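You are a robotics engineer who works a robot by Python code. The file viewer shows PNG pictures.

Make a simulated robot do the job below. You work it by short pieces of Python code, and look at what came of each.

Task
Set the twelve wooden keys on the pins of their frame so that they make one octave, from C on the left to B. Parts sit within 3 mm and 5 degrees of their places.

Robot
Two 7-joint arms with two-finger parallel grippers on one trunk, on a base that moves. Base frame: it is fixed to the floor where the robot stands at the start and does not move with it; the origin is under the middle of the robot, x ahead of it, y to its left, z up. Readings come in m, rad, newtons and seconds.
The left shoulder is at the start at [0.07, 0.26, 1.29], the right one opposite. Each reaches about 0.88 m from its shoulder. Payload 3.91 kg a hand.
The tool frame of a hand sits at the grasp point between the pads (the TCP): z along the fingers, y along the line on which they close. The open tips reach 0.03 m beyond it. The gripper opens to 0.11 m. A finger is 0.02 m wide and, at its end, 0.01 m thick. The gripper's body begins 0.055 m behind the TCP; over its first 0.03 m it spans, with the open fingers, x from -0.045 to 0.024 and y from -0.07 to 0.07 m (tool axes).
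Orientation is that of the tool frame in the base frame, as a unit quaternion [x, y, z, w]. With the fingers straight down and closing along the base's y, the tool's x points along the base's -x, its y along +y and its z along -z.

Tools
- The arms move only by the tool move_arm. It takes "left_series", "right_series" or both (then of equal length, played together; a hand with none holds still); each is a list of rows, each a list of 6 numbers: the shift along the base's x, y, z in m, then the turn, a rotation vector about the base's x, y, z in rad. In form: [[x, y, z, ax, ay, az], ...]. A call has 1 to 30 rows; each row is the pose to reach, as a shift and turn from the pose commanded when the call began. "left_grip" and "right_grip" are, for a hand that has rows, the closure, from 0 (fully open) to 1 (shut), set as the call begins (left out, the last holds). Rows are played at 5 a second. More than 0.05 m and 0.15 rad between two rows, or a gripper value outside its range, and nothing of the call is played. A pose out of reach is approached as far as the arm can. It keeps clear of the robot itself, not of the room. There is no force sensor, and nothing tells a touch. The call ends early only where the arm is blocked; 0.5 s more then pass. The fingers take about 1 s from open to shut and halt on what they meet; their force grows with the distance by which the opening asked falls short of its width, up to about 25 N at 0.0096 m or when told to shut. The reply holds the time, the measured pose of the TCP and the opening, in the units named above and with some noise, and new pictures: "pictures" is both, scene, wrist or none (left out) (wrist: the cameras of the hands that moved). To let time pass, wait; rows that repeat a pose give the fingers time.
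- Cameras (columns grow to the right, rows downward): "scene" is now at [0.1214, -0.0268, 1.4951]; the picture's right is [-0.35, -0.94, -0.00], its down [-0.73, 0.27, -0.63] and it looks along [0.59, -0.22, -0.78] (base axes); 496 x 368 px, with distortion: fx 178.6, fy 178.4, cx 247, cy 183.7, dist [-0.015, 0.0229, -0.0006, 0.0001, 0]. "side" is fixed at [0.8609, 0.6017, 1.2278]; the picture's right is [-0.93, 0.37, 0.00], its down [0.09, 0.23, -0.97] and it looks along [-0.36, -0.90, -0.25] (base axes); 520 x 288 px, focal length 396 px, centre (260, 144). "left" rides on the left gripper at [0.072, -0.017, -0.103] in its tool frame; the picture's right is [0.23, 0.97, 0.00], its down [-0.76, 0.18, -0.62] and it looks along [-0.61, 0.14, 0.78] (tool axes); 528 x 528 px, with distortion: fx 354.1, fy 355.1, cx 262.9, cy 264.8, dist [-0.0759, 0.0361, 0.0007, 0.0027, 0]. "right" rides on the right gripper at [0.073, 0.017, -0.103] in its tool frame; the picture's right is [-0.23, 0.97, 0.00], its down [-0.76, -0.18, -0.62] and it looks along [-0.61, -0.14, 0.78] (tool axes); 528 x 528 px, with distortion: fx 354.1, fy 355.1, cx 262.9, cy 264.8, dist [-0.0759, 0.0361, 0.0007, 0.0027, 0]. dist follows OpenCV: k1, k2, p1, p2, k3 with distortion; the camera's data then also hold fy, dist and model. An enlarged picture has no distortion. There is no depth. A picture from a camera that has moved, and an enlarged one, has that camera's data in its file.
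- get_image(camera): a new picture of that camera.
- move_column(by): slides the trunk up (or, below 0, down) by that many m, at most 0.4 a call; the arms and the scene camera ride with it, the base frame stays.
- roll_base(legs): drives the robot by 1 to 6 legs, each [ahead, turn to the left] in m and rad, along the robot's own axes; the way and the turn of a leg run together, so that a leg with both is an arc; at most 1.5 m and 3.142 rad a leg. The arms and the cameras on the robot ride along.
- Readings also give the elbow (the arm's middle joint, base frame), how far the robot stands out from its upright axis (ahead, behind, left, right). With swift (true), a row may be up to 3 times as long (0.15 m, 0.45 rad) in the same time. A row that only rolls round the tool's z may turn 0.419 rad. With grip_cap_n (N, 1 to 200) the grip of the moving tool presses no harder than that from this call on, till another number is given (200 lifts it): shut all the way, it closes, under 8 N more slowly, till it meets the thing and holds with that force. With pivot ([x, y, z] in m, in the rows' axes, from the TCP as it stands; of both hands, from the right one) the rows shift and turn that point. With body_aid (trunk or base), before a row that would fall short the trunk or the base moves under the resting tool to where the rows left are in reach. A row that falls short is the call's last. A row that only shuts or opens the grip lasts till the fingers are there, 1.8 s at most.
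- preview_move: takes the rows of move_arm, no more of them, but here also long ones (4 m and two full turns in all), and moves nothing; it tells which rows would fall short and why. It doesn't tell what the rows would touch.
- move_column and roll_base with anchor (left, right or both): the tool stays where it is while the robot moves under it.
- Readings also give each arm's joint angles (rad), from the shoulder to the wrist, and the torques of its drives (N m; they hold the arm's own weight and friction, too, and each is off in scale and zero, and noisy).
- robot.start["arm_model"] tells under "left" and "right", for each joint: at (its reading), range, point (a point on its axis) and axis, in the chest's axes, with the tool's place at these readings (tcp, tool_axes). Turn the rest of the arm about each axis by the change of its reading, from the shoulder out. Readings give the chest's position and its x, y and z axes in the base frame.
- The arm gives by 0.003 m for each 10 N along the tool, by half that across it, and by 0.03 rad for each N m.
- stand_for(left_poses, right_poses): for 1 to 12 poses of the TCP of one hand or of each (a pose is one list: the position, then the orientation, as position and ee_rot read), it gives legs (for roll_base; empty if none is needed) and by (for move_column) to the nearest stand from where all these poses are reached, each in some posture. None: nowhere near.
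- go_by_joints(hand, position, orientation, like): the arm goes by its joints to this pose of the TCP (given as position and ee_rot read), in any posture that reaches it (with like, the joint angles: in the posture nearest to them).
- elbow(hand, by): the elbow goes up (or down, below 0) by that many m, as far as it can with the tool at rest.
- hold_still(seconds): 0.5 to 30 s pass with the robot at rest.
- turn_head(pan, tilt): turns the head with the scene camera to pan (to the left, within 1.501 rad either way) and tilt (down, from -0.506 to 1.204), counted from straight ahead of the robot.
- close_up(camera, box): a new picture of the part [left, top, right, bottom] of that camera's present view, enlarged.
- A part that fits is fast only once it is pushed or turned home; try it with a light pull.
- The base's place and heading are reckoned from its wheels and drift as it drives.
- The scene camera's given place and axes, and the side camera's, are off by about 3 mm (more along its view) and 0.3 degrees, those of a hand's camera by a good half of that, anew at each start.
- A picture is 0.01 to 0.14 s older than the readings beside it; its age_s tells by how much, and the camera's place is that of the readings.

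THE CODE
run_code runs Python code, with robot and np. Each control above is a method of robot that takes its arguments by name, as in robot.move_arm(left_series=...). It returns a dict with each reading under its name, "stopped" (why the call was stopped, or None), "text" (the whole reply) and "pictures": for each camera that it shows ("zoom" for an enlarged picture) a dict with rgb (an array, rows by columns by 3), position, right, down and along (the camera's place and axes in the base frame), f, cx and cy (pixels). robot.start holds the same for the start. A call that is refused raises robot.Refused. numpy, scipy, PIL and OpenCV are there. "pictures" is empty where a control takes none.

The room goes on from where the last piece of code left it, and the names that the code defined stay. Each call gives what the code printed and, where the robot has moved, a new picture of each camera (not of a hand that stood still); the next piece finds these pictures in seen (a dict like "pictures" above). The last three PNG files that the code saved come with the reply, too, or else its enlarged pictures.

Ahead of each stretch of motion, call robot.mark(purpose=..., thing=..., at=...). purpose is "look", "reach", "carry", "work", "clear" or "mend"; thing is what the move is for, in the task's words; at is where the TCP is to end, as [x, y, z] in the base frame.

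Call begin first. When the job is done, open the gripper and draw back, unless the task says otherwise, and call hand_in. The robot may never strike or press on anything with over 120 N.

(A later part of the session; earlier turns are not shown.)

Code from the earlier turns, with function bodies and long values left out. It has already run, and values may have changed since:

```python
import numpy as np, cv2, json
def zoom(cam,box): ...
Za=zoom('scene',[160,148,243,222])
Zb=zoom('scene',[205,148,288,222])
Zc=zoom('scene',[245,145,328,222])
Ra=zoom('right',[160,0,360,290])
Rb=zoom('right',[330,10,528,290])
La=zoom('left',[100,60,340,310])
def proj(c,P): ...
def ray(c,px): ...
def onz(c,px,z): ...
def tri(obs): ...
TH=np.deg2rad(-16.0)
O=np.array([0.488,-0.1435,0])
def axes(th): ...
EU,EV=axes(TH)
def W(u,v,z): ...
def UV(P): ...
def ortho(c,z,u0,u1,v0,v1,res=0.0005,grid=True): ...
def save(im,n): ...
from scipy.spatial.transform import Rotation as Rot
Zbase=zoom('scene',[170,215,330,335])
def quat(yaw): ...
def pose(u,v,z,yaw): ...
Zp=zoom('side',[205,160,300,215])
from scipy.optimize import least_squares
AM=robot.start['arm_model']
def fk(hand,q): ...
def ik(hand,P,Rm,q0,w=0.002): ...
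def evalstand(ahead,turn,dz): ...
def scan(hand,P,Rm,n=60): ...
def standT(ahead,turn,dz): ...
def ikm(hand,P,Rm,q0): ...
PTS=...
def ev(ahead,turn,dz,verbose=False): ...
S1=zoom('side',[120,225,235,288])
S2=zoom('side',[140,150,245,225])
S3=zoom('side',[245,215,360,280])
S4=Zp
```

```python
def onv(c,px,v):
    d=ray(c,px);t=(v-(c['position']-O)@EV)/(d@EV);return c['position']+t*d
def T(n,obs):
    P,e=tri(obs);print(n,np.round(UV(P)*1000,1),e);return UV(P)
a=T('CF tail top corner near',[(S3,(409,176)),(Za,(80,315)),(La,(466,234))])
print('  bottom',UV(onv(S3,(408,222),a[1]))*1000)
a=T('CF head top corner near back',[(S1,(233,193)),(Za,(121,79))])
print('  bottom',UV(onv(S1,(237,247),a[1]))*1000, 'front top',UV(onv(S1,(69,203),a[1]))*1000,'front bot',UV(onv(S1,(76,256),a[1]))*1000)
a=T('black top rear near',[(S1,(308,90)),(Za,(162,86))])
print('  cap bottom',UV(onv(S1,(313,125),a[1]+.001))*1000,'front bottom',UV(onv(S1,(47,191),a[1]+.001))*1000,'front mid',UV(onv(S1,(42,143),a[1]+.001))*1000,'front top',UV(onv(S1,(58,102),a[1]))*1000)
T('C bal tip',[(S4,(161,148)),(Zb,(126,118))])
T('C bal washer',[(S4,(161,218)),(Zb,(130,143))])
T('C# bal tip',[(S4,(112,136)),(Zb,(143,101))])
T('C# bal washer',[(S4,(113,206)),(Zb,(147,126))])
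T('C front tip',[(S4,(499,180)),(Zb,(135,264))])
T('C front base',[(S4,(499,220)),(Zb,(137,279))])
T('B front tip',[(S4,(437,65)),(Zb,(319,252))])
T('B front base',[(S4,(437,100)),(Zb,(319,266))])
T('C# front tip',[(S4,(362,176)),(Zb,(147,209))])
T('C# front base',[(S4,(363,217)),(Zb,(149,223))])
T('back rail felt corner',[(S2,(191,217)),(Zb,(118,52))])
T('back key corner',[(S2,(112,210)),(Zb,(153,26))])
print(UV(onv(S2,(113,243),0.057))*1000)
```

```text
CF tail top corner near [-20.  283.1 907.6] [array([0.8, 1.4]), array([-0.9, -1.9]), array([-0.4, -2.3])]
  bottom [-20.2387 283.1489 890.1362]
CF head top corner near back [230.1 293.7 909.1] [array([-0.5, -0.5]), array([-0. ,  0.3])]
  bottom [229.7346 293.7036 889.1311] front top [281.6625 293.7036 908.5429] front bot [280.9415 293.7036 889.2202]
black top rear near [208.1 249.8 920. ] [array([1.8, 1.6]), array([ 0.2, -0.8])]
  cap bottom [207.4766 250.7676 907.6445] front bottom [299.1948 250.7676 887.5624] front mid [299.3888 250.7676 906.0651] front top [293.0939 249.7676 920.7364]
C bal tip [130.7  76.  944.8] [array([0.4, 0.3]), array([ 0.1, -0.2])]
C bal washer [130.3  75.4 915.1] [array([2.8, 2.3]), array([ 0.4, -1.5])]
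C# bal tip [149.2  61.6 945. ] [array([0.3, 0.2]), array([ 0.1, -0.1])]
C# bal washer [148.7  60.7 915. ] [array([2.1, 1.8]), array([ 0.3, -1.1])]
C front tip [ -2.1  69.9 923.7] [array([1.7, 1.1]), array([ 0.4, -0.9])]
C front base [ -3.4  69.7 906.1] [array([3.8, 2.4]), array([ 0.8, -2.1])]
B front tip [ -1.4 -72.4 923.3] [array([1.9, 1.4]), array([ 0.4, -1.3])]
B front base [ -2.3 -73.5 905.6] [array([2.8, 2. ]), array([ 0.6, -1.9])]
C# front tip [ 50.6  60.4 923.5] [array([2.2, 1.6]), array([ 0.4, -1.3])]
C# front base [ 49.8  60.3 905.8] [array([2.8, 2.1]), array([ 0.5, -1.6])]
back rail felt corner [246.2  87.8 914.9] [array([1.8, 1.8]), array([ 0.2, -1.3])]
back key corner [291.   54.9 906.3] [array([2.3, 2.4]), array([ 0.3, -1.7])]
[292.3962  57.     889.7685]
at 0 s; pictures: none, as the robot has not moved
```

```python
for z in (0.05,0.15,0.25,0.35):
    print(z,[np.round(np.linalg.norm(onz(Zbase,p,z)[:2]),3) for p in [(129,319),(170,273),(240,250),(279,252)]],[np.round(onz(Zbase,p,z)[:2],3) for p in [(129,319),(279,252)]])
print('table edge',UV(onz(Zc,(300,357),0.88)),UV(onz(Zbase,(250,30),0.86)))
O=W(-0.003,-0.001,0)   # keep the frame's front pin row near u=0
PTS=[(.16,.278,.93),(.225,.248,.94),(.225,.248,1.02),(.105,.215,.93),(.105,.12,.93),(.105,.077,.96),(.105,-.075,.96),(.105,0,1.03),(.30,-.115,.935),(.30,-.115,1.01),(.2,-.113,.94),(.105,-.272,.93),(.105,-.272,1.01),(.04,-.23,.94)]
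ev(0.105,-44,0,True)
```

```text
0.05 [np.float64(0.299), np.float64(0.299), np.float64(0.291), np.float64(0.296)] [array([0.243, 0.174]), array([ 0.243, -0.168])]
0.15 [np.float64(0.284), np.float64(0.286), np.float64(0.279), np.float64(0.283)] [array([0.235, 0.16 ]), array([ 0.235, -0.158])]
0.25 [np.float64(0.27), np.float64(0.273), np.float64(0.268), np.float64(0.271)] [array([0.226, 0.146]), array([ 0.226, -0.149])]
0.35 [np.float64(0.255), np.float64(0.261), np.float64(0.256), np.float64(0.258)] [array([0.218, 0.132]), array([ 0.218, -0.139])]
table edge [-0.0802 -0.2054  0.88  ] [-0.0781 -0.0269  0.86  ]
(0.16, 0.278, 0.93) [ 1.56  1.37 -1.92  1.96 -1.23 -0.14 -3.66] 0.0 0.23 [ 0.17  0.63 -0.01]
(0.225, 0.248, 0.94) [ 1.66  1.2  -2.01  1.73 -1.21 -0.02 -3.71] 0.0 0.26 [0.23 0.6  0.  ]
(0.225, 0.248, 1.02) [ 2.02  1.2  -2.22  1.81 -1.31  0.1  -3.65] 0.0 0.15 [0.22 0.6  0.05]
(0.105, 0.215, 0.93) [ 1.6   1.25 -2.01  2.2  -1.22 -0.24 -3.31] 0.0 0.25 [ 0.22  0.61 -0.01]
(0.105, 0.12, 0.93) [ 1.64  0.94 -2.07  2.18 -1.17 -0.22 -3.04] 0.0 0.29 [0.31 0.55 0.  ]
(0.105, 0.077, 0.96) [ 1.74  0.81 -2.1   2.19 -1.17 -0.13 -2.91] 0.0 0.3 [0.35 0.52 0.03]
(0.105, -0.075, 0.96) [ 1.73  0.4  -2.07  1.89 -1.11  0.   -2.76] 0.0 0.36 [0.43 0.38 0.04]
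(0.105, 0, 1.03) [ 1.93  0.6  -2.11  2.14 -1.14  0.08 -2.74] 0.0 0.33 [0.38 0.45 0.1 ]
(0.3, -0.115, 0.935) [ 1.56  0.16 -2.12  0.74 -1.17  0.39 -3.55] 0.0 0.3 [ 0.45  0.29 -0.02]
(0.3, -0.115, 1.01) [ 1.73  0.19 -2.2   0.9  -1.18  0.49 -3.47] 0.0 0.28 [0.44 0.31 0.04]
(0.2, -0.113, 0.94) [ 1.64  0.31 -2.06  1.4  -1.12  0.15 -3.12] 0.0 0.35 [0.44 0.35 0.01]
(0.105, -0.272, 0.93) [ 1.59 -0.13 -2.05  1.08 -1.15  0.23 -2.97] 0.0 0.27 [ 0.44  0.18 -0.01]
(0.105, -0.272, 1.01) [ 1.78 -0.12 -2.08  1.21 -1.13  0.38 -2.87] 0.0 0.29 [0.44 0.19 0.06]
(0.04, -0.23, 0.94) [ 1.65 -0.04 -2.03  1.53 -1.11  0.1  -2.66] 0.0 0.36 [0.45 0.22 0.02]
0.105 -44 0 stand [-0.404 -0.006  1.29 ] err 0.0000 minmargin 0.15 q7 -3.71..-2.66 q4min 0.74
at 0 s; pictures: none, as the robot has not moved
```

```python
robot.mark(purpose='reach',thing='wooden keys',at=[0.455,-0.33,1.24])
r=robot.roll_base(legs=[[0.105,-0.768]])
print(r['text'])
r=robot.turn_head(pan=0.42,tilt=0.9)
print(r['text'])
```

```text
clock: 2.6
left_position: [0.4479, -0.3306, 1.2419]
left_ee_rot: [0.383, 0.924, 0.0, 0.0]
left_grip_width: 0.1101
left_joint angles: [2.393, 0.084, -1.997, 1.799, -1.033, 0.723, -2.974]
left_joint torques: [16.48, 4.95, 6.7, -4.32, 0.06, -0.18, 0.1]
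left_elbow: [0.5215, -0.0889, 1.5572]
right_position: [0.1719, -0.5834, 1.2424]
right_ee_rot: [0.384, 0.923, 0.0, 0.0]
right_grip_width: 0.1101
right_joint angles: [-0.454, 2.513, 0.621, 2.065, -1.056, 0.665, 2.759]
right_joint torques: [16.05, 6.07, 4.78, -4.18, 0.01, -0.2, 0.0]
right_elbow: [-0.0726, -0.53, 1.5654]
trunk travel left (down, up): [-0.8, 0.14]
robot x, y, heading: [0.0968, -0.0364, -0.786]
stands out: [0.504, 0.284, 0.335, 0.547]
chest position: [0.0973, -0.0373, 1.2892]
chest axes: [[0.7066, -0.7076, 0.0001], [0.7076, 0.7066, -0.0009], [0.0006, 0.0007, 1.0]]
head pan, tilt: [-0.358, 0.892]
clock: 4.1
left_position: [0.4476, -0.3309, 1.2419]
left_ee_rot: [0.383, 0.924, 0.0, -0.001]
left_grip_width: 0.1101
left_joint angles: [2.393, 0.084, -1.997, 1.799, -1.033, 0.723, -2.974]
left_joint torques: [15.81, 3.27, 6.33, -5.44, -0.03, -0.2, -0.01]
left_elbow: [0.5215, -0.0889, 1.5572]
right_position: [0.17, -0.5854, 1.2417]
right_ee_rot: [0.384, 0.923, 0.0, 0.0]
right_grip_width: 0.1101
right_joint angles: [-0.454, 2.512, 0.621, 2.065, -1.056, 0.665, 2.759]
right_joint torques: [16.18, 5.71, 5.21, -4.13, 0.09, -0.14, -0.03]
right_elbow: [-0.0726, -0.53, 1.5654]
trunk travel left (down, up): [-0.8, 0.14]
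robot x, y, heading: [0.0968, -0.0364, -0.786]
stands out: [0.504, 0.284, 0.333, 0.549]
chest position: [0.0962, -0.0383, 1.2896]
chest axes: [[0.7067, -0.7075, -0.0002], [0.7075, 0.7067, 0.0003], [-0.0001, -0.0003, 1.0]]
head pan, tilt: [0.421, 0.902]
at 4 s; pictures: scene, right, left, side
```

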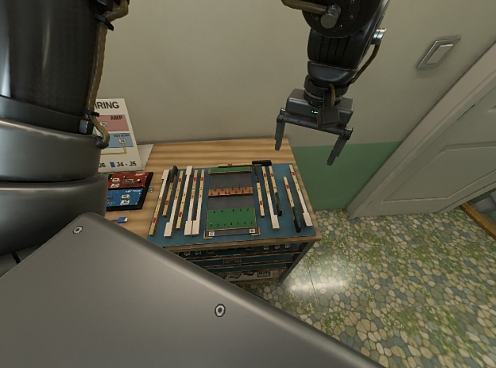

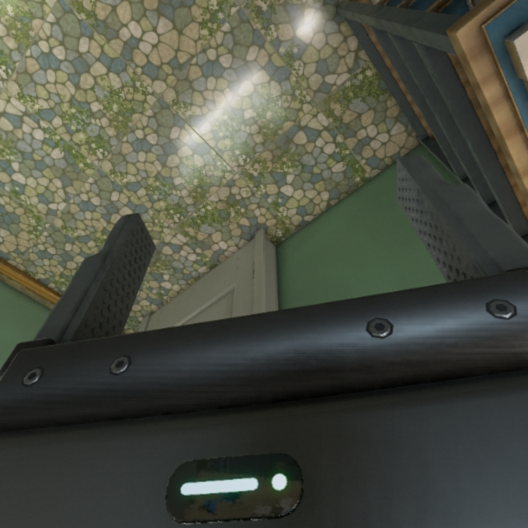

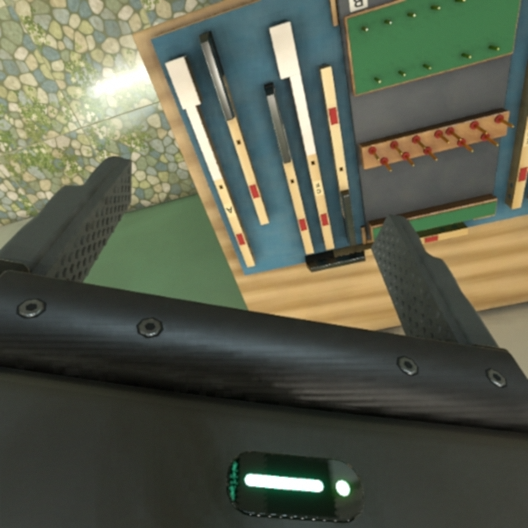

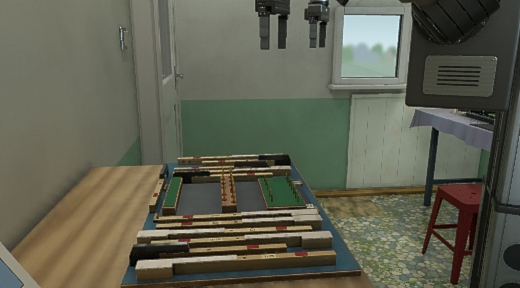

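```python
for i in range(4):
    r=robot.get_image(camera='left');p=r['pictures']['left']
    print(p['position'],p['right'],p['along'],p.get('age_s'),list(r.keys()) if i==0 else '',r.get('clock'))
print(r['text'])
print(seen['left']['position'],seen['scene']['position'])
Ya=zoom('scene',[145,160,228,245])
Yb=zoom('scene',[190,158,273,243])
Yc=zoom('scene',[240,153,323,238])
print(Ya['position'],Yb['position'],Ya['f'])
```

```text
[ 0.3823 -0.2898  1.3444] [0.5271 0.8499 0.0005] [ 0.5291 -0.3276 -0.7828] 0.042 ['stopped', 'text', 'taken', 'pictures'] None
[ 0.3823 -0.2898  1.3444] [0.5271 0.8499 0.0005] [ 0.5291 -0.3276 -0.7828] 0.042  None
[ 0.3823 -0.2898  1.3444] [0.5271 0.8499 0.0005] [ 0.5291 -0.3276 -0.7828] 0.042  None
[ 0.3823 -0.2898  1.3444] [0.5271 0.8499 0.0005] [ 0.5291 -0.3276 -0.7828] 0.042  None
taken
[ 0.3823 -0.2898  1.3444] [ 0.2016 -0.1007  1.4943]
[ 0.2016 -0.1007  1.4943] [ 0.2016 -0.1007  1.4943] 772.1
at 4 s; pictures: 030_zoom.png, 031_zoom.png, 032_zoom.png
```

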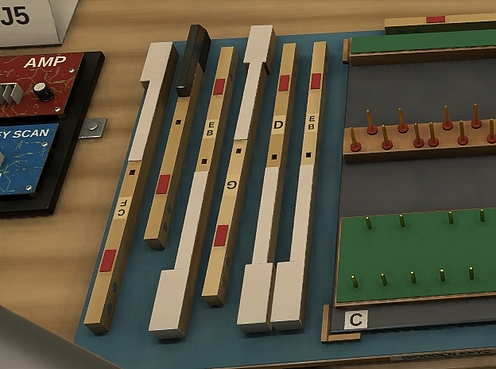

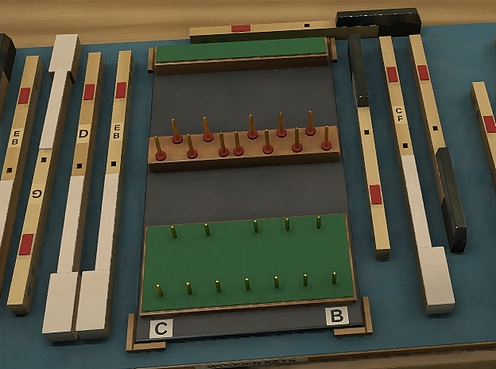

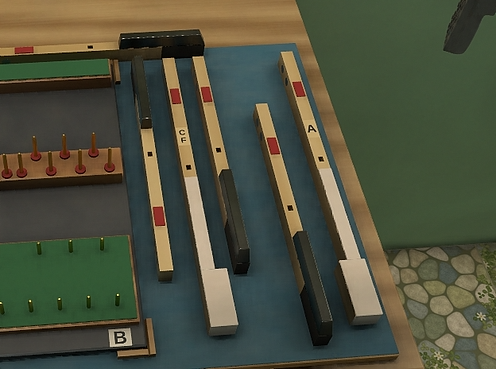

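```python
Lb=zoom('left',[345,0,528,183])
Lc=zoom('left',[160,10,360,280])
Ld=zoom('left',[410,95,520,185])
print(Lb['f'],Lc['f'],Ld['f'])
```

```text
972.9 669.7 1603.5
at 4 s; pictures: 033_zoom.png, 034_zoom.png, 035_zoom.png
```

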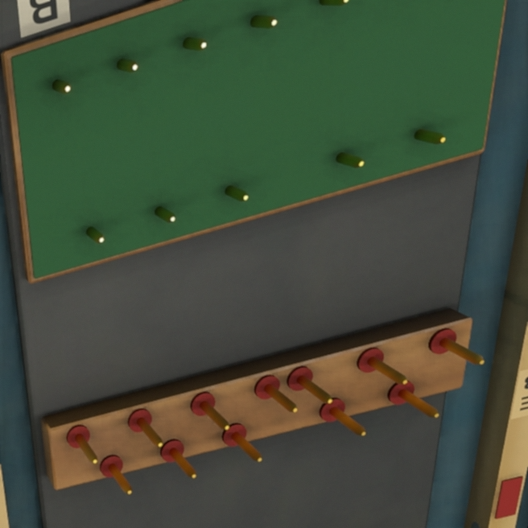

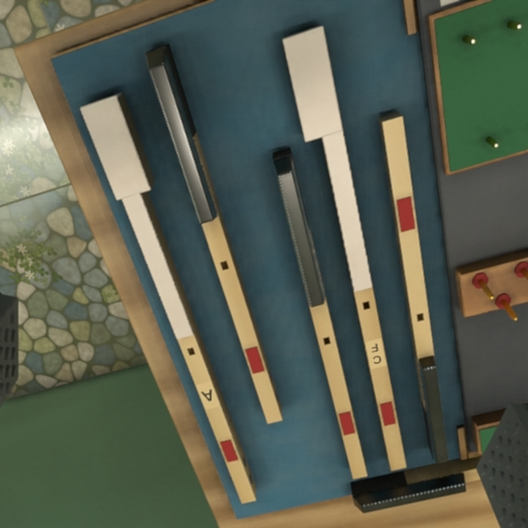

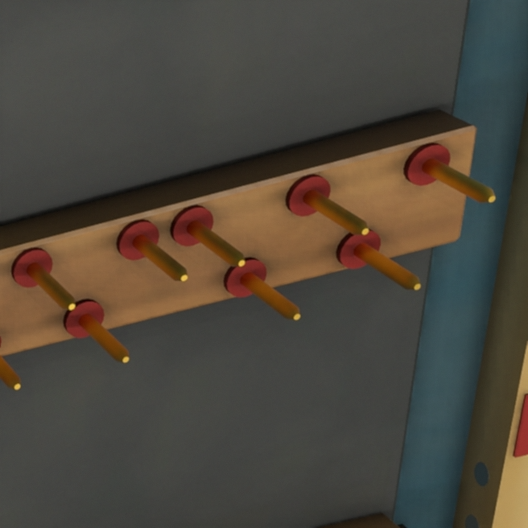

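```python
from scipy import ndimage as ndi
# initial landmarks (base frame) from the start scene views
LM={}
holes={'CF1':(Za,(119.5,170.5)),'K1':(Za,(164,121)),'EB1':(Za,(194,159)),'G':(Za,(230,149)),'D':(Za,(268.5,154.5)),'EB2':(Za,(304,153)),
 'K2':(Zc,(150,130)),'CF2':(Zc,(190,142.5)),'K3':(Zc,(220,126)),'K4':(Zc,(294,179.5)),'A':(Zc,(323.5,134)),'K5':(Zc,(85,29.5))}
felts={'CF1':(100,255),'K1':(153,181),'EB1':(205,87),'G':(217,230),'D':(273.5,82),'EB2':(307,81),'K2':(162,188),'CF2':(174,76),'K3':(207,73),'K4':(276,122),'A':(299,68),'K5':(17,33)}
for k,(c,p) in holes.items():
    LM['h_'+k]=onz(c,p,0.906);LM['f_'+k]=onz(c,felts[k],0.907)
NOTES=['C','C#','D','D#','E','F','F#','G','G#','A','A#','B']
WH=[n for n in NOTES if '#' not in n];BK=[n for n in NOTES if '#' in n]
tipsB=dict(zip(NOTES,[(126,119),(143,102),(162,117),(177,101),(195,116),(210,115),(224,98),(241,113),(256,96),(273,112),(288,95),(305,110)]))
tipsF=dict(zip(NOTES,[(135,265),(147,210),(166,263),(183,208),(197,261),(228,259),(234,205),(259,257),(267,202),(289,255),(300,200),(319,253)]))
for n in NOTES:
    LM['b_'+n]=onz(Zb,tipsB[n],0.945);LM['p_'+n]=onz(Zb,tipsF[n],0.9235)
def detect(c,name,px,rad):
    im=c['rgb'].astype(np.float32);H,Wd=im.shape[:2]
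    d=np.linalg.norm(LM[name]-c['position']) if name in LM else 0.2
    s=c['f']*0.001/d  # px per mm
    t=name[0];m=int(rad+{'h':5,'f':14,'b':3,'p':3}[t]*s+4)
    x,y=int(round(px[0])),int(round(px[1]))
    if min(x,y)<4 or x>Wd-5 or y>H-5: return None
    x0,y0=max(x-m,0),max(y-m,0);p=im[y0:y+m+1,x0:x+m+1]
    yy,xx=np.mgrid[y0:y0+p.shape[0],x0:x0+p.shape[1]]
    near=(xx-px[0])**2+(yy-px[1])**2<=rad**2
    if t=='h': g=-p[...,0];sg=max(0.9*s,0.7);thr=18
    elif t=='f': g=(p[...,0]-1.6*p[...,1]);sg=max(2*s,1);thr=12
    else: g=p[...,0]*0.5+p[...,1]*0.5;sg=max(0.35*s,0.6);thr=12
    a=ndi.gaussian_filter(g,sg);resp=a-ndi.gaussian_filter(g,3*sg)
    if t=='h':
        resp=np.minimum(resp,ndi.grey_dilation(a,size=1)-ndi.grey_opening(a,size=int(8*s)+3))
    i=np.argmax(np.where(near,resp,-1e9));iy,ix=np.unravel_index(i,g.shape)
    if resp[iy,ix]<thr: return None
    g1=ndi.gaussian_filter(g,0.5);pk=a[iy,ix] if t in 'hf' else g1[iy,ix]
    rr=np.hypot(xx-xx[iy,ix],yy-yy[iy,ix])
    if t=='h': bg=np.percentile(g1[rr<4.5*s+1],20);pk=g1[rr<1.5*s+1].max()
    elif t=='f': bg=np.percentile(g1[rr<12*s],25)
    else: bg=np.percentile(g1[rr<1.5*s+1.5],60);pk=g1[rr<0.7*s+1].max()
    lab,_=ndi.label(g1>(pk+bg)/2);l=lab[iy,ix]
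    if l==0: return None
    mk=lab==l
    if mk[0].any() or mk[-1].any() or mk[:,0].any() or mk[:,-1].any(): return None
    mk2=ndi.binary_dilation(mk,iterations=1)
    w=np.clip((g1-bg)/(pk-bg)*2-0.5,0,1)*mk2
    return np.array([(w*xx).sum(),(w*yy).sum()])/w.sum()
def show(c,det,pred=None,sc=2):
    im=cv2.resize(c['rgb'],None,fx=sc,fy=sc,interpolation=cv2.INTER_CUBIC)
    for k,p in (pred or {}).items(): cv2.circle(im,tuple(np.round((np.array(p)+.5)*sc*8-4).astype(int)),24,(255,0,255),1,cv2.LINE_AA,3)
    for k,p in det.items(): cv2.drawMarker(im,tuple(np.round((p+.5)*sc-.5).astype(int)),(0,255,255),cv2.MARKER_CROSS,7,1)
    return im
def detall(c,rad,types='hfbp',off=(0,0),names=None):
    det={};pred={}
    for k,P in LM.items():
        if k[0] not in types or (names is not None and k not in names): continue
        if (P-c['position'])@c['along']<0.02: continue
        px=proj(c,P)[0]+off;pred[k]=px
        if not(0<px[0]<c['rgb'].shape[1] and 0<px[1]<c['rgb'].shape[0]): del pred[k];continue
        q=detect(c,k,px,rad)
        if q is not None: det[k]=q
    return det,pred
for k,P in LM.items(): print(k,np.round(UV(P)*1000,1),end='; ')
save(np.hstack([show(c,*detall(c,7)) for c in (Ya,Yc)]),'d1.png')
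save(np.hstack([show(c,*detall(c,7)) for c in (Lb,Lc)]),'d2.png')
save(np.vstack([show(c,*detall(c,7)) for c in (S2,S3)]),'d3.png')
```

```text
h_CF1 [124.  278.5 906. ]; f_CF1 [ 36.  278.5 907. ]; h_K1 [179.5 248.5 906. ]; f_K1 [109.2 247.7 907. ]; h_EB1 [132.1 216.2 906. ]; f_EB1 [218.9 216.2 907. ]; h_G [141.3 186.1 906. ]; f_G [ 53.4 188.2 907. ]; h_D [132.3 152.1 906. ]; f_D [220.6 153.2 907. ]; h_EB2 [131.6 121.3 906. ]; f_EB2 [219.5 122.1 907. ]; h_K2 [ 151.7 -115.2  906. ]; f_K2 [  81.1 -115.5  907. ]; h_CF2 [ 133.3 -149.8  906. ]; f_CF2 [ 220.6 -149.1  907. ]; h_K3 [ 151.6 -181.5  906. ]; f_K3 [ 222.3 -182.3  907. ]; h_K4 [  82.3 -234.5  906. ]; f_K4 [ 151.6 -234.7  907. ]; h_A [ 134.1 -275.7  906. ]; f_A [ 222.2 -275.   907. ]; h_K5 [297.5 -68.3 906. ]; f_K5 [296.4   2.5 907. ]; b_C [132.1  77.  945. ]; p_C [ -0.7  71.1 923.5]; b_C# [150.8  62.7 945. ]; p_C# [ 51.3  61.7 923.5]; b_D [132.1  46.7 945. ]; p_D [ -0.7  47.4 923.5]; b_D# [149.7  33.7 945. ]; p_D# [ 51.1  32.8 923.5]; b_E [131.1  19.  945. ]; p_E [ -0.7  23.6 923.5]; b_F [131.2   6.3 945. ]; p_F [ -0.8  -0.3 923.5]; b_F# [150.1  -6.6 945. ]; p_F# [ 50.9  -8.3 923.5]; b_G [131.5 -19.9 945. ]; p_G [ -0.8 -24.2 923.5]; b_G# [150.4 -34.2 945. ]; p_G# [ 51.9 -35.2 923.5]; b_A [130.5 -47.  945. ]; p_A [ -0.7 -47.5 923.5]; b_A# [149.4 -61.8 945. ]; p_A# [ 51.8 -62.  923.5]; b_B [130.7 -74.3 945. ]; p_B [ -0.7 -70.8 923.5];
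at 4 s; pictures: d1.png, d3.png
```

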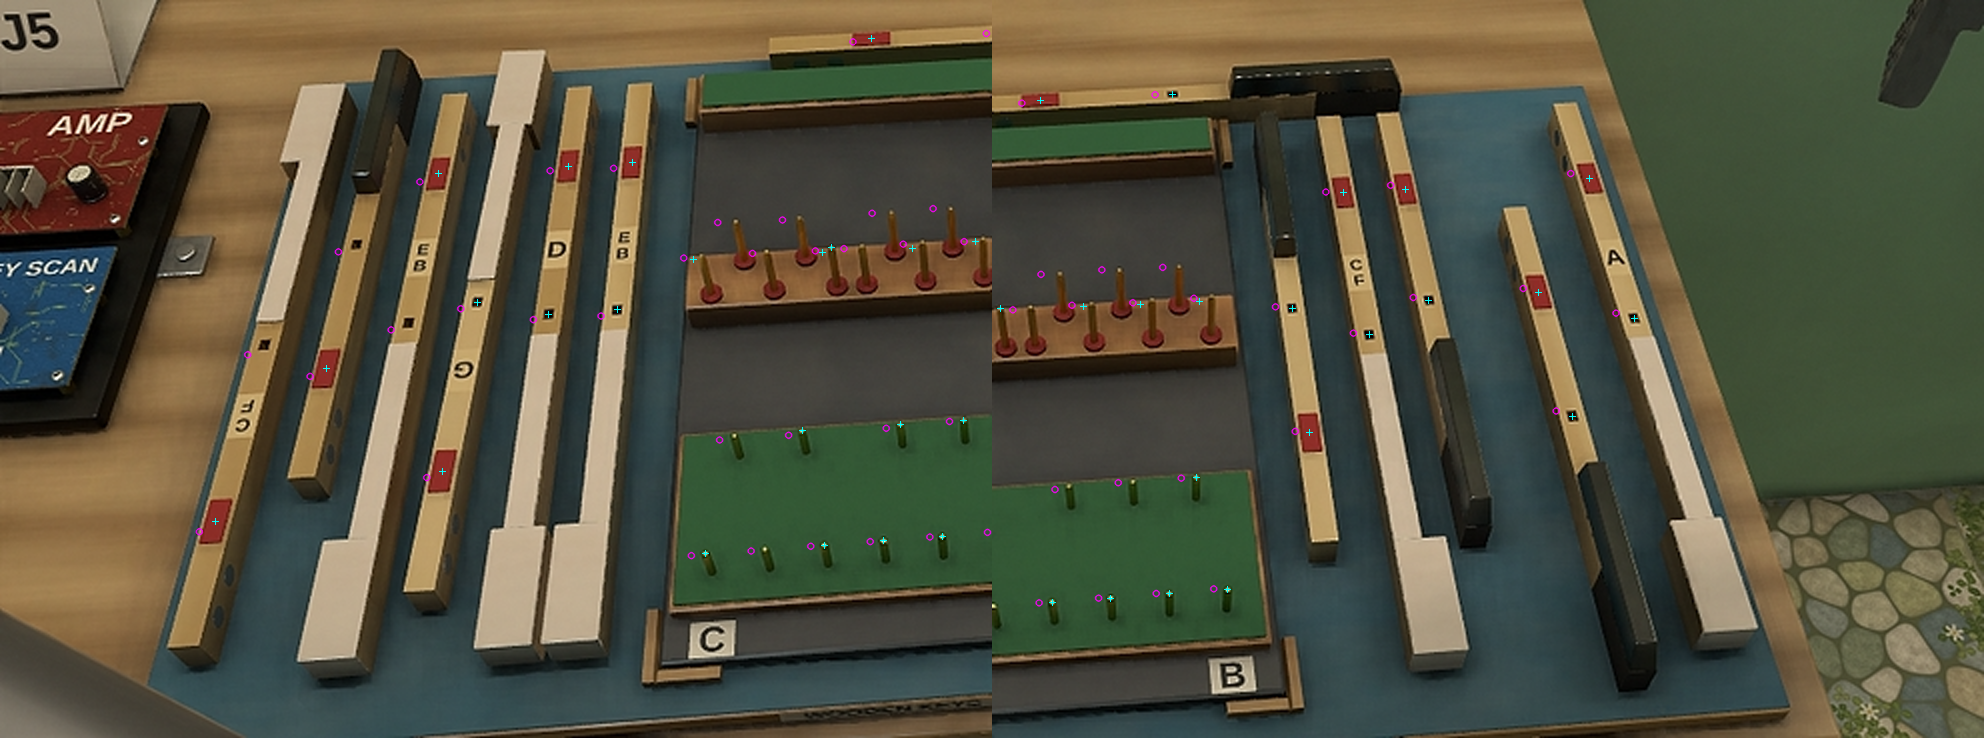

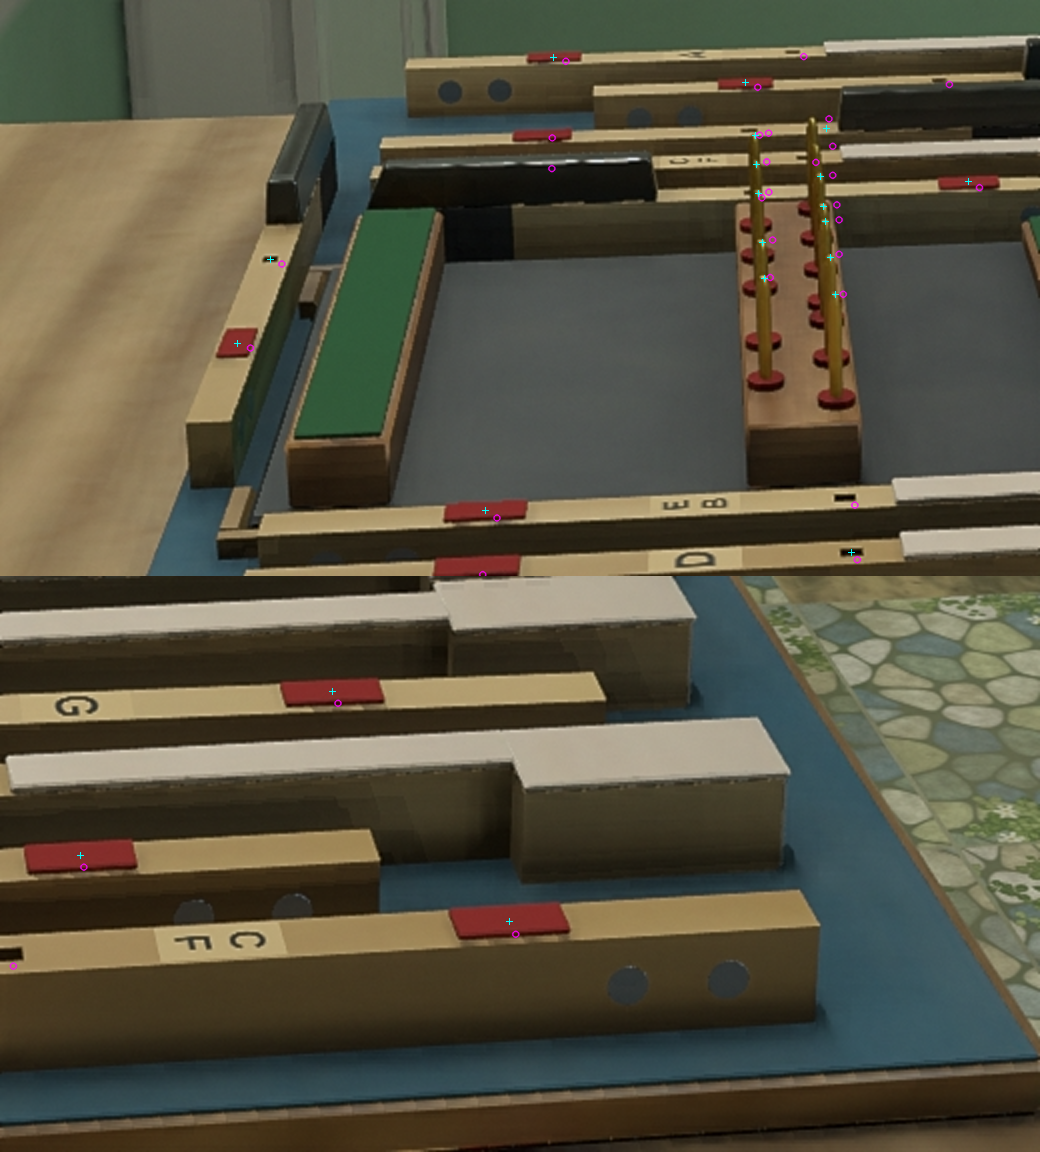

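```python
KEYS=list(holes.keys())
par={}; sig={}; p0={}
def addp(n,v,s=None):
    par[n]=np.atleast_1d(np.array(v,float));p0[n]=par[n].copy();sig[n]=None if s is None else np.broadcast_to(np.array(s,float),par[n].shape).copy()
addp('frame',[O[0],O[1],TH]);addp('zb',0.945);addp('zp',0.9235);addp('rows',[0.132,0.151,0.052]);addp('pitch',0.0236)
addp('vb',[UV(LM['b_'+n])[1] for n in NOTES],0.003)
addp('ztop',0.906);addp('felt',[0.088,0.0705])
for k in KEYS:
    d=LM['f_'+k]-LM['h_'+k];addp('key_'+k,[LM['h_'+k][0],LM['h_'+k][1],np.arctan2(d[1],d[0])])
for cam,s in (('scene',1),('side',1),('left',.6),('right',.6)): addp('cam_'+cam,np.zeros(6),np.array([.002,.002,.003,.003,.003,.003])*s*1.3)
addp('stand0',[0,0,0],[.01,.01,.02])
def landmarks(par):
    x,y,th=par['frame'];eu,ev_=axes(th);o=np.array([x,y,0]);L={};ez=np.array([0,0,1.])
    for i,n in enumerate(NOTES):
        bk='#' in n
        L['b_'+n]=o+eu*par['rows'][1 if bk else 0]+ev_*par['vb'][i]+ez*par['zb'][0]
        L['p_'+n]=o+(eu*par['rows'][2]+ev_*par['vb'][i] if bk else ev_*(3-WH.index(n))*par['pitch'][0])+ez*par['zp'][0]
    for k in KEYS:
        x,y,a=par['key_'+k];h=np.array([x,y,par['ztop'][0]]);L['h_'+k]=h
        L['f_'+k]=h+axes(a)[0]*par['felt'][int(k[0]=='K')]+ez*0.001
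    return L
def cam_adj(c,cam,shot,par):
    Rm=np.stack([c['right'],c['down'],c['along']],1);U_,_,V_=np.linalg.svd(Rm);Rm=U_@V_;pos=c['position'].copy()
    m=par['cam_'+cam].copy()
    if 'shot_'+str(shot) in par: m=m+par['shot_'+str(shot)]
    pos=pos+Rm@m[:3];Rm=Rm@Rot.from_rotvec(m[3:]).as_matrix()
    if cam=='side' or str(shot).startswith('0'):
        sx,sy,st=par['stand0'];Rz=Rot.from_euler('z',st).as_matrix();pos=Rz@pos+[sx,sy,0];Rm=Rz@Rm
    d=dict(c);d.update(position=pos,right=Rm[:,0],down=Rm[:,1],along=Rm[:,2]);return d
VIEWS=[]
def addview(c,cam,shot):
    if cam!='side' and 'shot_'+shot not in par: addp('shot_'+shot,np.zeros(6),[.0006]*3+[.0012]*3)
    v=dict(c=c,cam=cam,shot=shot,det={});VIEWS.append(v);return v
def solve(free=None,views=None):
    global LM
    names=[n for n in par if free is None or n in free];views=views or VIEWS
    sz=np.cumsum([0]+[len(par[n]) for n in names])
    def un(x):
        p=dict(par)
        for i,n in enumerate(names): p[n]=x[sz[i]:sz[i+1]]
        return p
    def f(x):
        p=un(x);L=landmarks(p);out=[]
        for v in views:
            if not v['det']: continue
            c=cam_adj(v['c'],v['cam'],v['shot'],p);ks=list(v['det'])
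            P=np.array([L[k] for k in ks]);s=v['c']['f']*0.001/np.linalg.norm(P-v['c']['position'],axis=1)
            sg=np.hypot(0.3,0.12*s)*np.array([2. if k[0]=='f' else 1. for k in ks])*v.get('w',1)
            out.append(((proj(c,P)-np.array([v['det'][k] for k in ks]))/sg[:,None]).ravel())
        n_obs=sum(len(o) for o in out);e=np.concatenate(out);e=np.sign(e)*np.sqrt(4*np.log1p(e*e/4))
        return np.concatenate([e]+[(p[n]-p0[n])/sig[n] for n in names if sig[n] is not None])
    r=least_squares(f,np.concatenate([par[n] for n in names]),x_scale=0.001,method='lm' ,max_nfev=4000)
    par.update({n:v.copy() for n,v in un(r.x).items()});LM=landmarks(par);return r
def resid(v):
    c=cam_adj(v['c'],v['cam'],v['shot'],par)
    return {k:proj(c,LM[k])[0]-p for k,p in v['det'].items()}
for c,cam,shot in [(Za,'scene','0s'),(Zb,'scene','0s'),(Zc,'scene','0s'),(Ra,'right','0r'),(Rb,'right','0r'),(La,'left','0l'),(Ya,'scene','1s'),(Yb,'scene','1s'),(Yc,'scene','1s'),(Lb,'left','1l'),(Lc,'left','1l'),(Ld,'left','1l'),(S1,'side','s'),(S2,'side','s'),(S3,'side','s'),(S4,'side','s')]: addview(c,cam,shot)
import time;t=time.time()
LM=landmarks(par)
def redetect(v,rad,types):
    v['det']=detall(cam_adj(v['c'],v['cam'],v['shot'],par),rad,types)[0]
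for v in VIEWS: redetect(v,16,'f')
solve(free=[n for n in par if n.startswith(('cam','stand','shot','ztop'))])
for v in VIEWS: redetect(v,6,'fh')
solve(free=[n for n in par if n.startswith(('cam','stand','shot','ztop','key','felt'))])
print(time.time()-t,par['ztop'],par['stand0'],par['felt'])
for v in VIEWS: print(v['cam'],v['shot'],{k:tuple(np.round(e,1).tolist()) for k,e in resid(v).items() if np.abs(e).max()>1},len(v['det']))
```

```text
6.755934238433838 [0.9071] [-0.0006  0.0022 -0.015 ] [0.088  0.0702]
scene 0s {} 13
scene 0s {} 14
scene 0s {} 12
right 0r {} 12
right 0r {'f_EB1': (-5.1, 7.1)} 11
left 0l {} 12
scene 1s {} 13
scene 1s {} 16
scene 1s {} 12
left 1l {} 1
left 1l {} 10
left 1l {} 0
side s {'f_EB1': (-0.5, 1.6)} 3
side s {} 8
side s {} 3
side s {} 1
at 4 s; pictures: none, as the robot has not moved
```

```python
sx,sy,st=par['stand0'];Rz=Rot.from_euler('z',st).as_matrix()
o=Rz@np.array([par['frame'][0],par['frame'][1],0])+[sx,sy,0]
par['frame']=np.array([o[0],o[1],par['frame'][2]+st]);LM=landmarks(par)
VIEWS[4]['det'].pop('f_EB1',None)
for rad in (7,3):
    for v in VIEWS:
        if v['cam']=='side': continue
        c=cam_adj(v['c'],v['cam'],v['shot'],par)
        v['det']={k:p for k,p in v['det'].items() if k[0] in 'hf'}
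        v['det'].update(detall(c,rad*(1.6 if v['c']['f']>1500 else 1),'p' if (v['cam']=='scene' and rad>3) else 'pb')[0])
    VIEWS[15]['det'].update({'b_C':np.array([161,148.]),'b_C#':np.array([112,136.5]),'p_C':np.array([499.3,180.5]),'p_B':np.array([436.7,65.5]),'p_C#':np.array([362,176.5]),'p_A#':np.array([323.5,75.5]),'b_B':np.array([144.5,28.]),'b_A#':np.array([105,38.])})
    solve()
for n in par:
    if not n.startswith(('key','shot')): print(n,par[n])
for v in VIEWS: print(v['cam'],v['shot'],{k:tuple(np.round(e,1).tolist()) for k,e in resid(v).items() if np.abs(e).max()>1},len(v['det']))
def vshow(v,sc=2):
    c=cam_adj(v['c'],v['cam'],v['shot'],par)
    return show(c,v['det'],{k:proj(c,P)[0] for k,P in LM.items() if (P-c['position'])@c['along']>0.02 and np.abs(proj(c,P)[0]).max()<2000},sc)
save(np.hstack([vshow(VIEWS[9]),vshow(VIEWS[11])]),'d2.png')
```

```text
frame [ 0.4841 -0.148  -0.2856]
zb [0.9447]
zp [0.9237]
rows [0.1332 0.1512 0.0531]
pitch [0.0236]
vb [ 0.0759  0.0614  0.0473  0.0331  0.0186  0.0051 -0.0084 -0.0219 -0.0354 -0.0489 -0.0624 -0.0759]
ztop [0.9077]
felt [0.0881 0.0702]
cam_scene [-0.0025  0.0011  0.0011  0.0039  0.0013 -0.0025]
cam_side [-0.0016  0.0002 -0.0021 -0.0004  0.0024 -0.0005]
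cam_left [ 0.0003  0.0009 -0.0012  0.0011 -0.0012  0.0011]
cam_right [ 0.0001 -0.0018 -0.0015 -0.0023  0.0025 -0.002 ]
stand0 [-0.0006  0.002  -0.0148]
scene 0s {} 31
scene 0s {} 38
scene 0s {} 28
right 0r {} 20
right 0r {} 26
left 0l {} 17
scene 1s {} 30
scene 1s {} 36
scene 1s {'b_B': (-5.4, -1.7)} 26
left 1l {} 22
left 1l {} 15
left 1l {} 9
side s {'f_EB1': (-0.3, 1.4)} 3
side s {} 8
side s {} 3
side s {'b_C': (-1.0, -0.3)} 9
at 4 s; pictures: none, as the robot has not moved
```

```python
VIEWS[8]['det'].pop('b_B',None)
pt=0.0236;a5=3*pt/5;a7=4*pt/7
vb=np.array([3.5*pt-a7/2,3.5*pt-1.5*a5,2*pt,3.5*pt-3.5*a5,.5*pt+a7/2]+[.5*pt-(i+.5)*a7 for i in range(7)])
print(vb-par['vb']);p0['vb']=vb;sig['vb'][:]=0.00015
solve()
def setframe():
    global O,TH,EU,EV
    O=np.array([*par['frame'][:2],0]);TH=par['frame'][2];EU,EV=axes(TH)
setframe()
def keyuv(k):
    p=UV(LM['h_'+k]);a=(par['key_'+k][2]-TH+np.pi/2+.3)%(2*np.pi)-np.pi/2-.3;return p[0],p[1],a
for k in KEYS: u,v,a=keyuv(k);print(k,round(u*1000,1),round(v*1000,1),round(np.rad2deg(a),2))
R0=Rot.from_quat([0,1,0,0])
def Rpsi(psi): return Rot.from_euler('z',TH+psi)*R0
CMD=dict(p=np.array([0.4477,-0.3308,1.2418]),yaw=-0.786,tilt=np.zeros(3))   # commanded pose as I track it
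def plan(wps,yaw1,vmax=0.042,wmax=0.146,round_=0.03,yspan=(0,1),acc=3,slow_end=0.0):
    """rows along a rounded polyline (base frame) with the turn spread over yspan of the way"""
    P=[CMD['p']]+[np.array(w,float) for w in wps];pts=[P[0]]
    for i in range(1,len(P)-1):
        a,b,c=P[i-1],P[i],P[i+1];rr=round_[i-1] if hasattr(round_,'__len__') else round_
        la,lc=np.linalg.norm(a-b),np.linalg.norm(c-b)
        A=b+(a-b)/la*min(rr,la*(1 if i==1 else .5));C=b+(c-b)/lc*min(rr,lc*(1 if i==len(P)-2 else .5))
        pts+=[(1-t)**2*A+2*t*(1-t)*b+t*t*C for t in np.linspace(0,1,12)]
    pts.append(P[-1]);pts=np.array(pts)
    s=np.r_[0,np.cumsum(np.linalg.norm(np.diff(pts,axis=0),axis=1)+1e-9)];S=np.linspace(0,s[-1],600)
    X=np.stack([np.interp(S,s,pts[:,i]) for i in range(3)],1)
    f=np.clip((S/s[-1]-yspan[0])/(yspan[1]-yspan[0]),0,1);Y=(yaw1-CMD['yaw'])*f
    vm=np.full(599,vmax)
    dt=np.maximum(np.diff(S)/vm,np.abs(np.diff(Y))/wmax);Tm=np.r_[0,np.cumsum(dt)];Tt=Tm[-1]
    # ease in and out
    n=max(int(np.ceil(Tt+acc)),2);tt=np.linspace(0,n,2001);ac=min(acc,n/2)
    vel=np.clip(np.minimum(tt,n-tt)/ac,0,1);pos=np.cumsum(vel);pos=pos/pos[-1]*Tt
    tr=np.interp(np.arange(1,n+1),tt,pos)
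    rows=np.zeros((n,6))
    for i in range(3): rows[:,i]=np.interp(tr,Tm,X[:,i])-CMD['p'][i]
    rows[:,5]=np.interp(tr,Tm,Y)
    return rows
LOG=[]
def play(rows,width=None,**kw):
    global last
    rows=np.array(rows,float);base=np.zeros(6)
    for i in range(0,len(rows),30):
        ch=rows[i:i+30]-base;a=dict(left_series=ch.tolist(),**kw)
        if width is not None and i==0: a['left_grip']=float(np.clip(1-width/0.11,0,1))
        last=robot.move_arm(**a);base=base+ch[-1]
        CMD['p']=CMD['p']+ch[-1,:3];CMD['yaw']+=ch[-1,5]
        if last['stopped']: print('STOPPED',last['stopped'],last['text']);break
    report();return last
def report():
    p=np.array(last['left_position']);Rm=Rot.from_quat(last['left_ee_rot'])
    e=(Rm*(Rot.from_euler('z',CMD['yaw'])*R0).inv()).as_rotvec();d=p-CMD['p']
    LOG.append((CMD['p'].copy(),CMD['yaw'],d,e))
    print('t',last['clock'],'cmd uvz',np.round(UV(CMD['p'])*1000,1),'psi %.2f'%np.rad2deg(CMD['yaw']-TH),'| meas-cmd',np.round(np.array([d@EU,d@EV,d[2]])*1000,1),'rot(mrad)',np.round(np.array([e@EU,e@EV,e[2]])*1000,1),'w',last['left_grip_width'],'q',np.round(last['left_joint angles'],2))
def grip_pose(k,back):
    u,v,a=keyuv(k);return u-back*np.cos(a),v-back*np.sin(a),a
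u,v,a=grip_pose('A',0.023)
rows=plan([W(u,v,1.03),W(u,v,0.965)],TH+a+np.pi,round_=0.06,yspan=(0,0.9),acc=2.5)
print(len(rows),np.abs(np.diff(rows,axis=0)).max(0))
print(robot.preview_move(left_series=rows[:30].tolist())['text'])
```

```text
[-0.     -0.0001 -0.0001 -0.     -0.0001 -0.     -0.0001 -0.     -0.      0.      0.0001  0.    ]
CF1 125.9 276.9 180.0
K1 180.6 246.3 180.06
EB1 133.1 214.2 -0.14
G 142.5 184.6 178.56
D 133.2 151.1 0.01
EB2 133.2 120.1 -0.04
K2 151.4 -116.1 179.67
CF2 133.1 -150.2 0.0
K3 151.1 -181.8 -0.01
K4 81.3 -234.5 0.0
A 133.2 -276.4 0.01
K5 297.7 -69.7 89.99
29 [0.0028 0.005  0.0234 0.     0.     0.1415]
every row is in reach
at 4 s; pictures: scene, side
```

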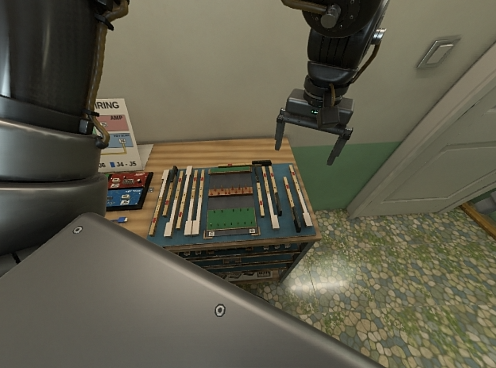

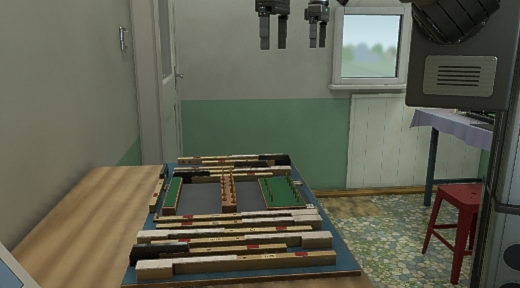

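```python
robot.mark(purpose='reach',thing='white key A',at=W(u,v,0.928).round(4).tolist())
play(rows,width=0.024)
print(last['left_elbow'],last['chest position'])
H1=zoom('left',[130,100,400,370])
H1f=robot.get_image(camera='left')['pictures']['left']
H1s=zoom('side',[185,110,285,175])
```

```text
t 10.3 cmd uvz [ 110.2 -276.4  965. ] psi 180.01 | meas-cmd [ 0.2 -0.8 -0.3] rot(mrad) [ 1.7  2.3 -1.5] w 0.0237 q [ 1.65 -0.12 -2.03  1.09 -1.18  0.28  0.17]
[0.5417, -0.2185, 1.304] [0.0966, -0.0393, 1.2887]
at 10 s; pictures: scene, left, side, 039_zoom.png, 041_zoom.png
```

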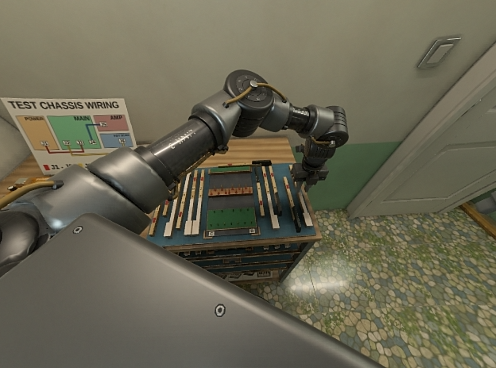

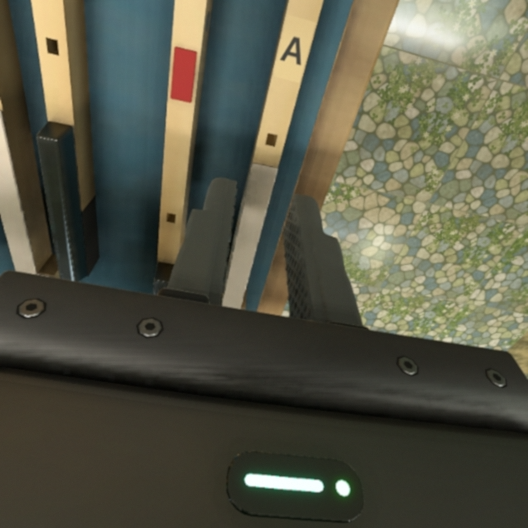

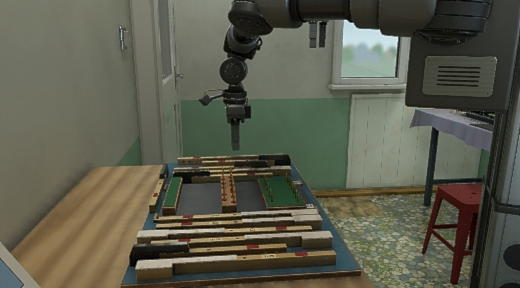

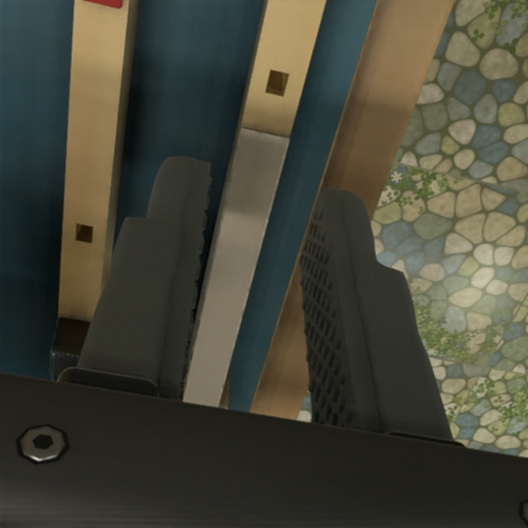

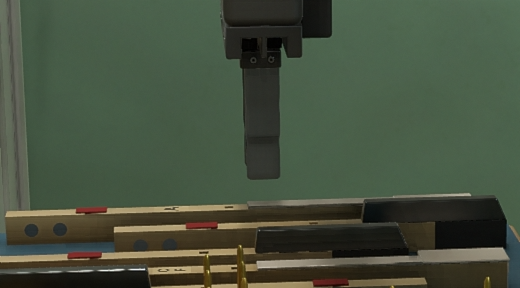

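```python
def adj(v): return cam_adj(v['c'],v['cam'],v['shot'],par)
H1b=zoom('left',[30,0,330,240])
v1=addview(H1,'left','2l');v2=addview(H1b,'left','2l')
for vv in (v1,v2):
    redetect(vv,10,'hf');print(resid(vv))
solve()
for n in ('frame','ztop','zb','cam_left','cam_side','cam_scene','shot_2l','shot_1l','shot_0l'): print(n,par[n])
for vv in (v1,v2): print(resid(vv))
print(keyuv('A'))
def tool_of(c):
    # tool pose that belongs to a nominal hand-camera pose
    Rc=np.stack([c['right'],c['down'],c['along']],1)
    return Rc@RCT.T, c['position']-Rc@RCT.T@TCT
# nominal camera in the tool frame, from the readings
Rt=Rot.from_quat(last['left_ee_rot']).as_matrix()
print(Rt.T@np.stack([H1['right'],H1['down'],H1['along']],1),Rt.T@(H1['position']-last['left_position']))
st0=robot.start;c0=st0['pictures']['left'];Rt=Rot.from_quat(st0['left_ee_rot']).as_matrix()
print(Rt.T@np.stack([c0['right'],c0['down'],c0['along']],1),Rt.T@(c0['position']-st0['left_position']),st0['left_ee_rot'],last['left_ee_rot'])
```

```text
{'h_K4': array([ 4.9343, -6.164 ]), 'h_A': array([ 8.0303, -8.4158])}
{'h_K3': array([  4.0027, -10.4938]), 'h_K4': array([ 4.4855, -5.2508]), 'f_K4': array([ 5.9409, -6.7283]), 'h_A': array([ 7.1017, -7.2922])}
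frame [ 0.4832 -0.1471 -0.2855]
ztop [0.9082]
zb [0.9453]
cam_left [ 0.0009  0.0005 -0.002   0.0015 -0.0011  0.0011]
cam_side [-0.0007 -0.0001 -0.0018 -0.0003  0.0026 -0.0006]
cam_scene [-0.0028  0.0015  0.0005  0.0037  0.0012 -0.0024]
shot_2l [ 0.0001 -0.0001 -0.0001  0.0002 -0.      0.0001]
shot_1l [ 0.0001  0.0002  0.0001 -0.0003 -0.0002  0.0004]
shot_0l [-0.0001 -0.0001 -0.0001  0.0005 -0.     -0.0002]
{'h_K4': array([-0.1062, -0.1861]), 'h_A': array([ 0.1161, -0.0998])}
{'h_K3': array([-0.0694, -0.0717]), 'h_K4': array([0.0402, 0.0212]), 'f_K4': array([-0.19  ,  2.0481]), 'h_A': array([0.122 , 0.0419])}
(np.float64(0.13207076726125858), np.float64(-0.2754493953158658), np.float64(-0.00030790669755126343))
[[ 0.227  -0.7616 -0.6072]
 [ 0.9739  0.1779  0.141 ]
 [ 0.0006 -0.6233  0.7819]] [ 0.0731 -0.0182 -0.1016]
[[ 0.2267 -0.7621 -0.6065]
 [ 0.974   0.1772  0.1415]
 [-0.0004 -0.6228  0.7824]] [ 0.0735 -0.0152 -0.1038] [0.0, 1.0, 0.0, 0.0] [0.99, -0.143, -0.001, -0.001]
at 10 s; pictures: 043_zoom.png
```

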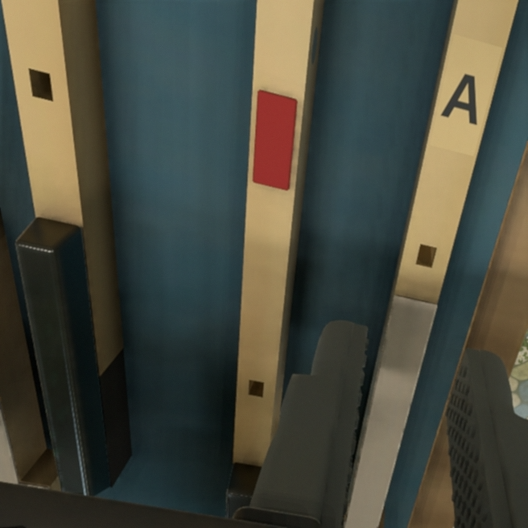

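```python
RCT=np.array([[0.2269,-0.7618,-0.6068],[0.974,0.1775,0.1413],[0.0,-0.623,0.7822]]);U_,_,V_=np.linalg.svd(RCT);RCT=U_@V_
TCT=np.array([0.0724,-0.0168,-0.1028])
def toolcam(c):
    """camera dict in tool coordinates, with the fitted mount"""
    m=par['cam_left'];Rm=RCT@Rot.from_rotvec(m[3:]).as_matrix();d=dict(c)
    d.update(position=TCT+RCT@m[:3],right=Rm[:,0],down=Rm[:,1],along=Rm[:,2]);return d
def poly(im,c,pts,col,sc,closed=True):
    q=(proj(c,pts)+.5)*sc-.5
    cv2.polylines(im,[np.round(q*8).astype(np.int32)],closed,col,1,cv2.LINE_AA,3)
def up(c,sc): return cv2.resize(c['rgb'],None,fx=sc,fy=sc,interpolation=cv2.INTER_CUBIC)
def drawfingers(im,c,w,sc):
    for s in (1,-1):
        y0,y1=s*w/2,s*(w/2+.01)
        poly(im,c,[[.01,y0,0.0],[.01,y0,.03],[.01,y1,.03],[.01,y1,0.0]],(0,255,0),sc,False)
        poly(im,c,[[.01,y0,.03],[-.01,y0,.03],[-.01,y0,0]],(0,255,0),sc,False)
H1c=zoom('left',[190,150,350,310])
im=up(H1c,2);drawfingers(im,toolcam(H1c),0.024,2)
im=(255*(im/255.)**0.7).astype(np.uint8)
H1t=zoom('side',[205,125,270,165])
c=cam_adj(H1t,'side','s',par);im2=up(H1t,1.7)
for s in (1,):
    poly(im2,c,[W(u+du,v+s*.022,z) for du,z in ((-.01,.965),(-.01,.935),(.01,.935),(.01,.965))],(0,255,0),1.7,False)
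out=np.zeros((1056,1056+im2.shape[1],3),np.uint8);out[:,:1056]=im;out[:im2.shape[0],1056:]=im2
save(out,'f.png')
```

```text
at 10 s; pictures: f.png
```

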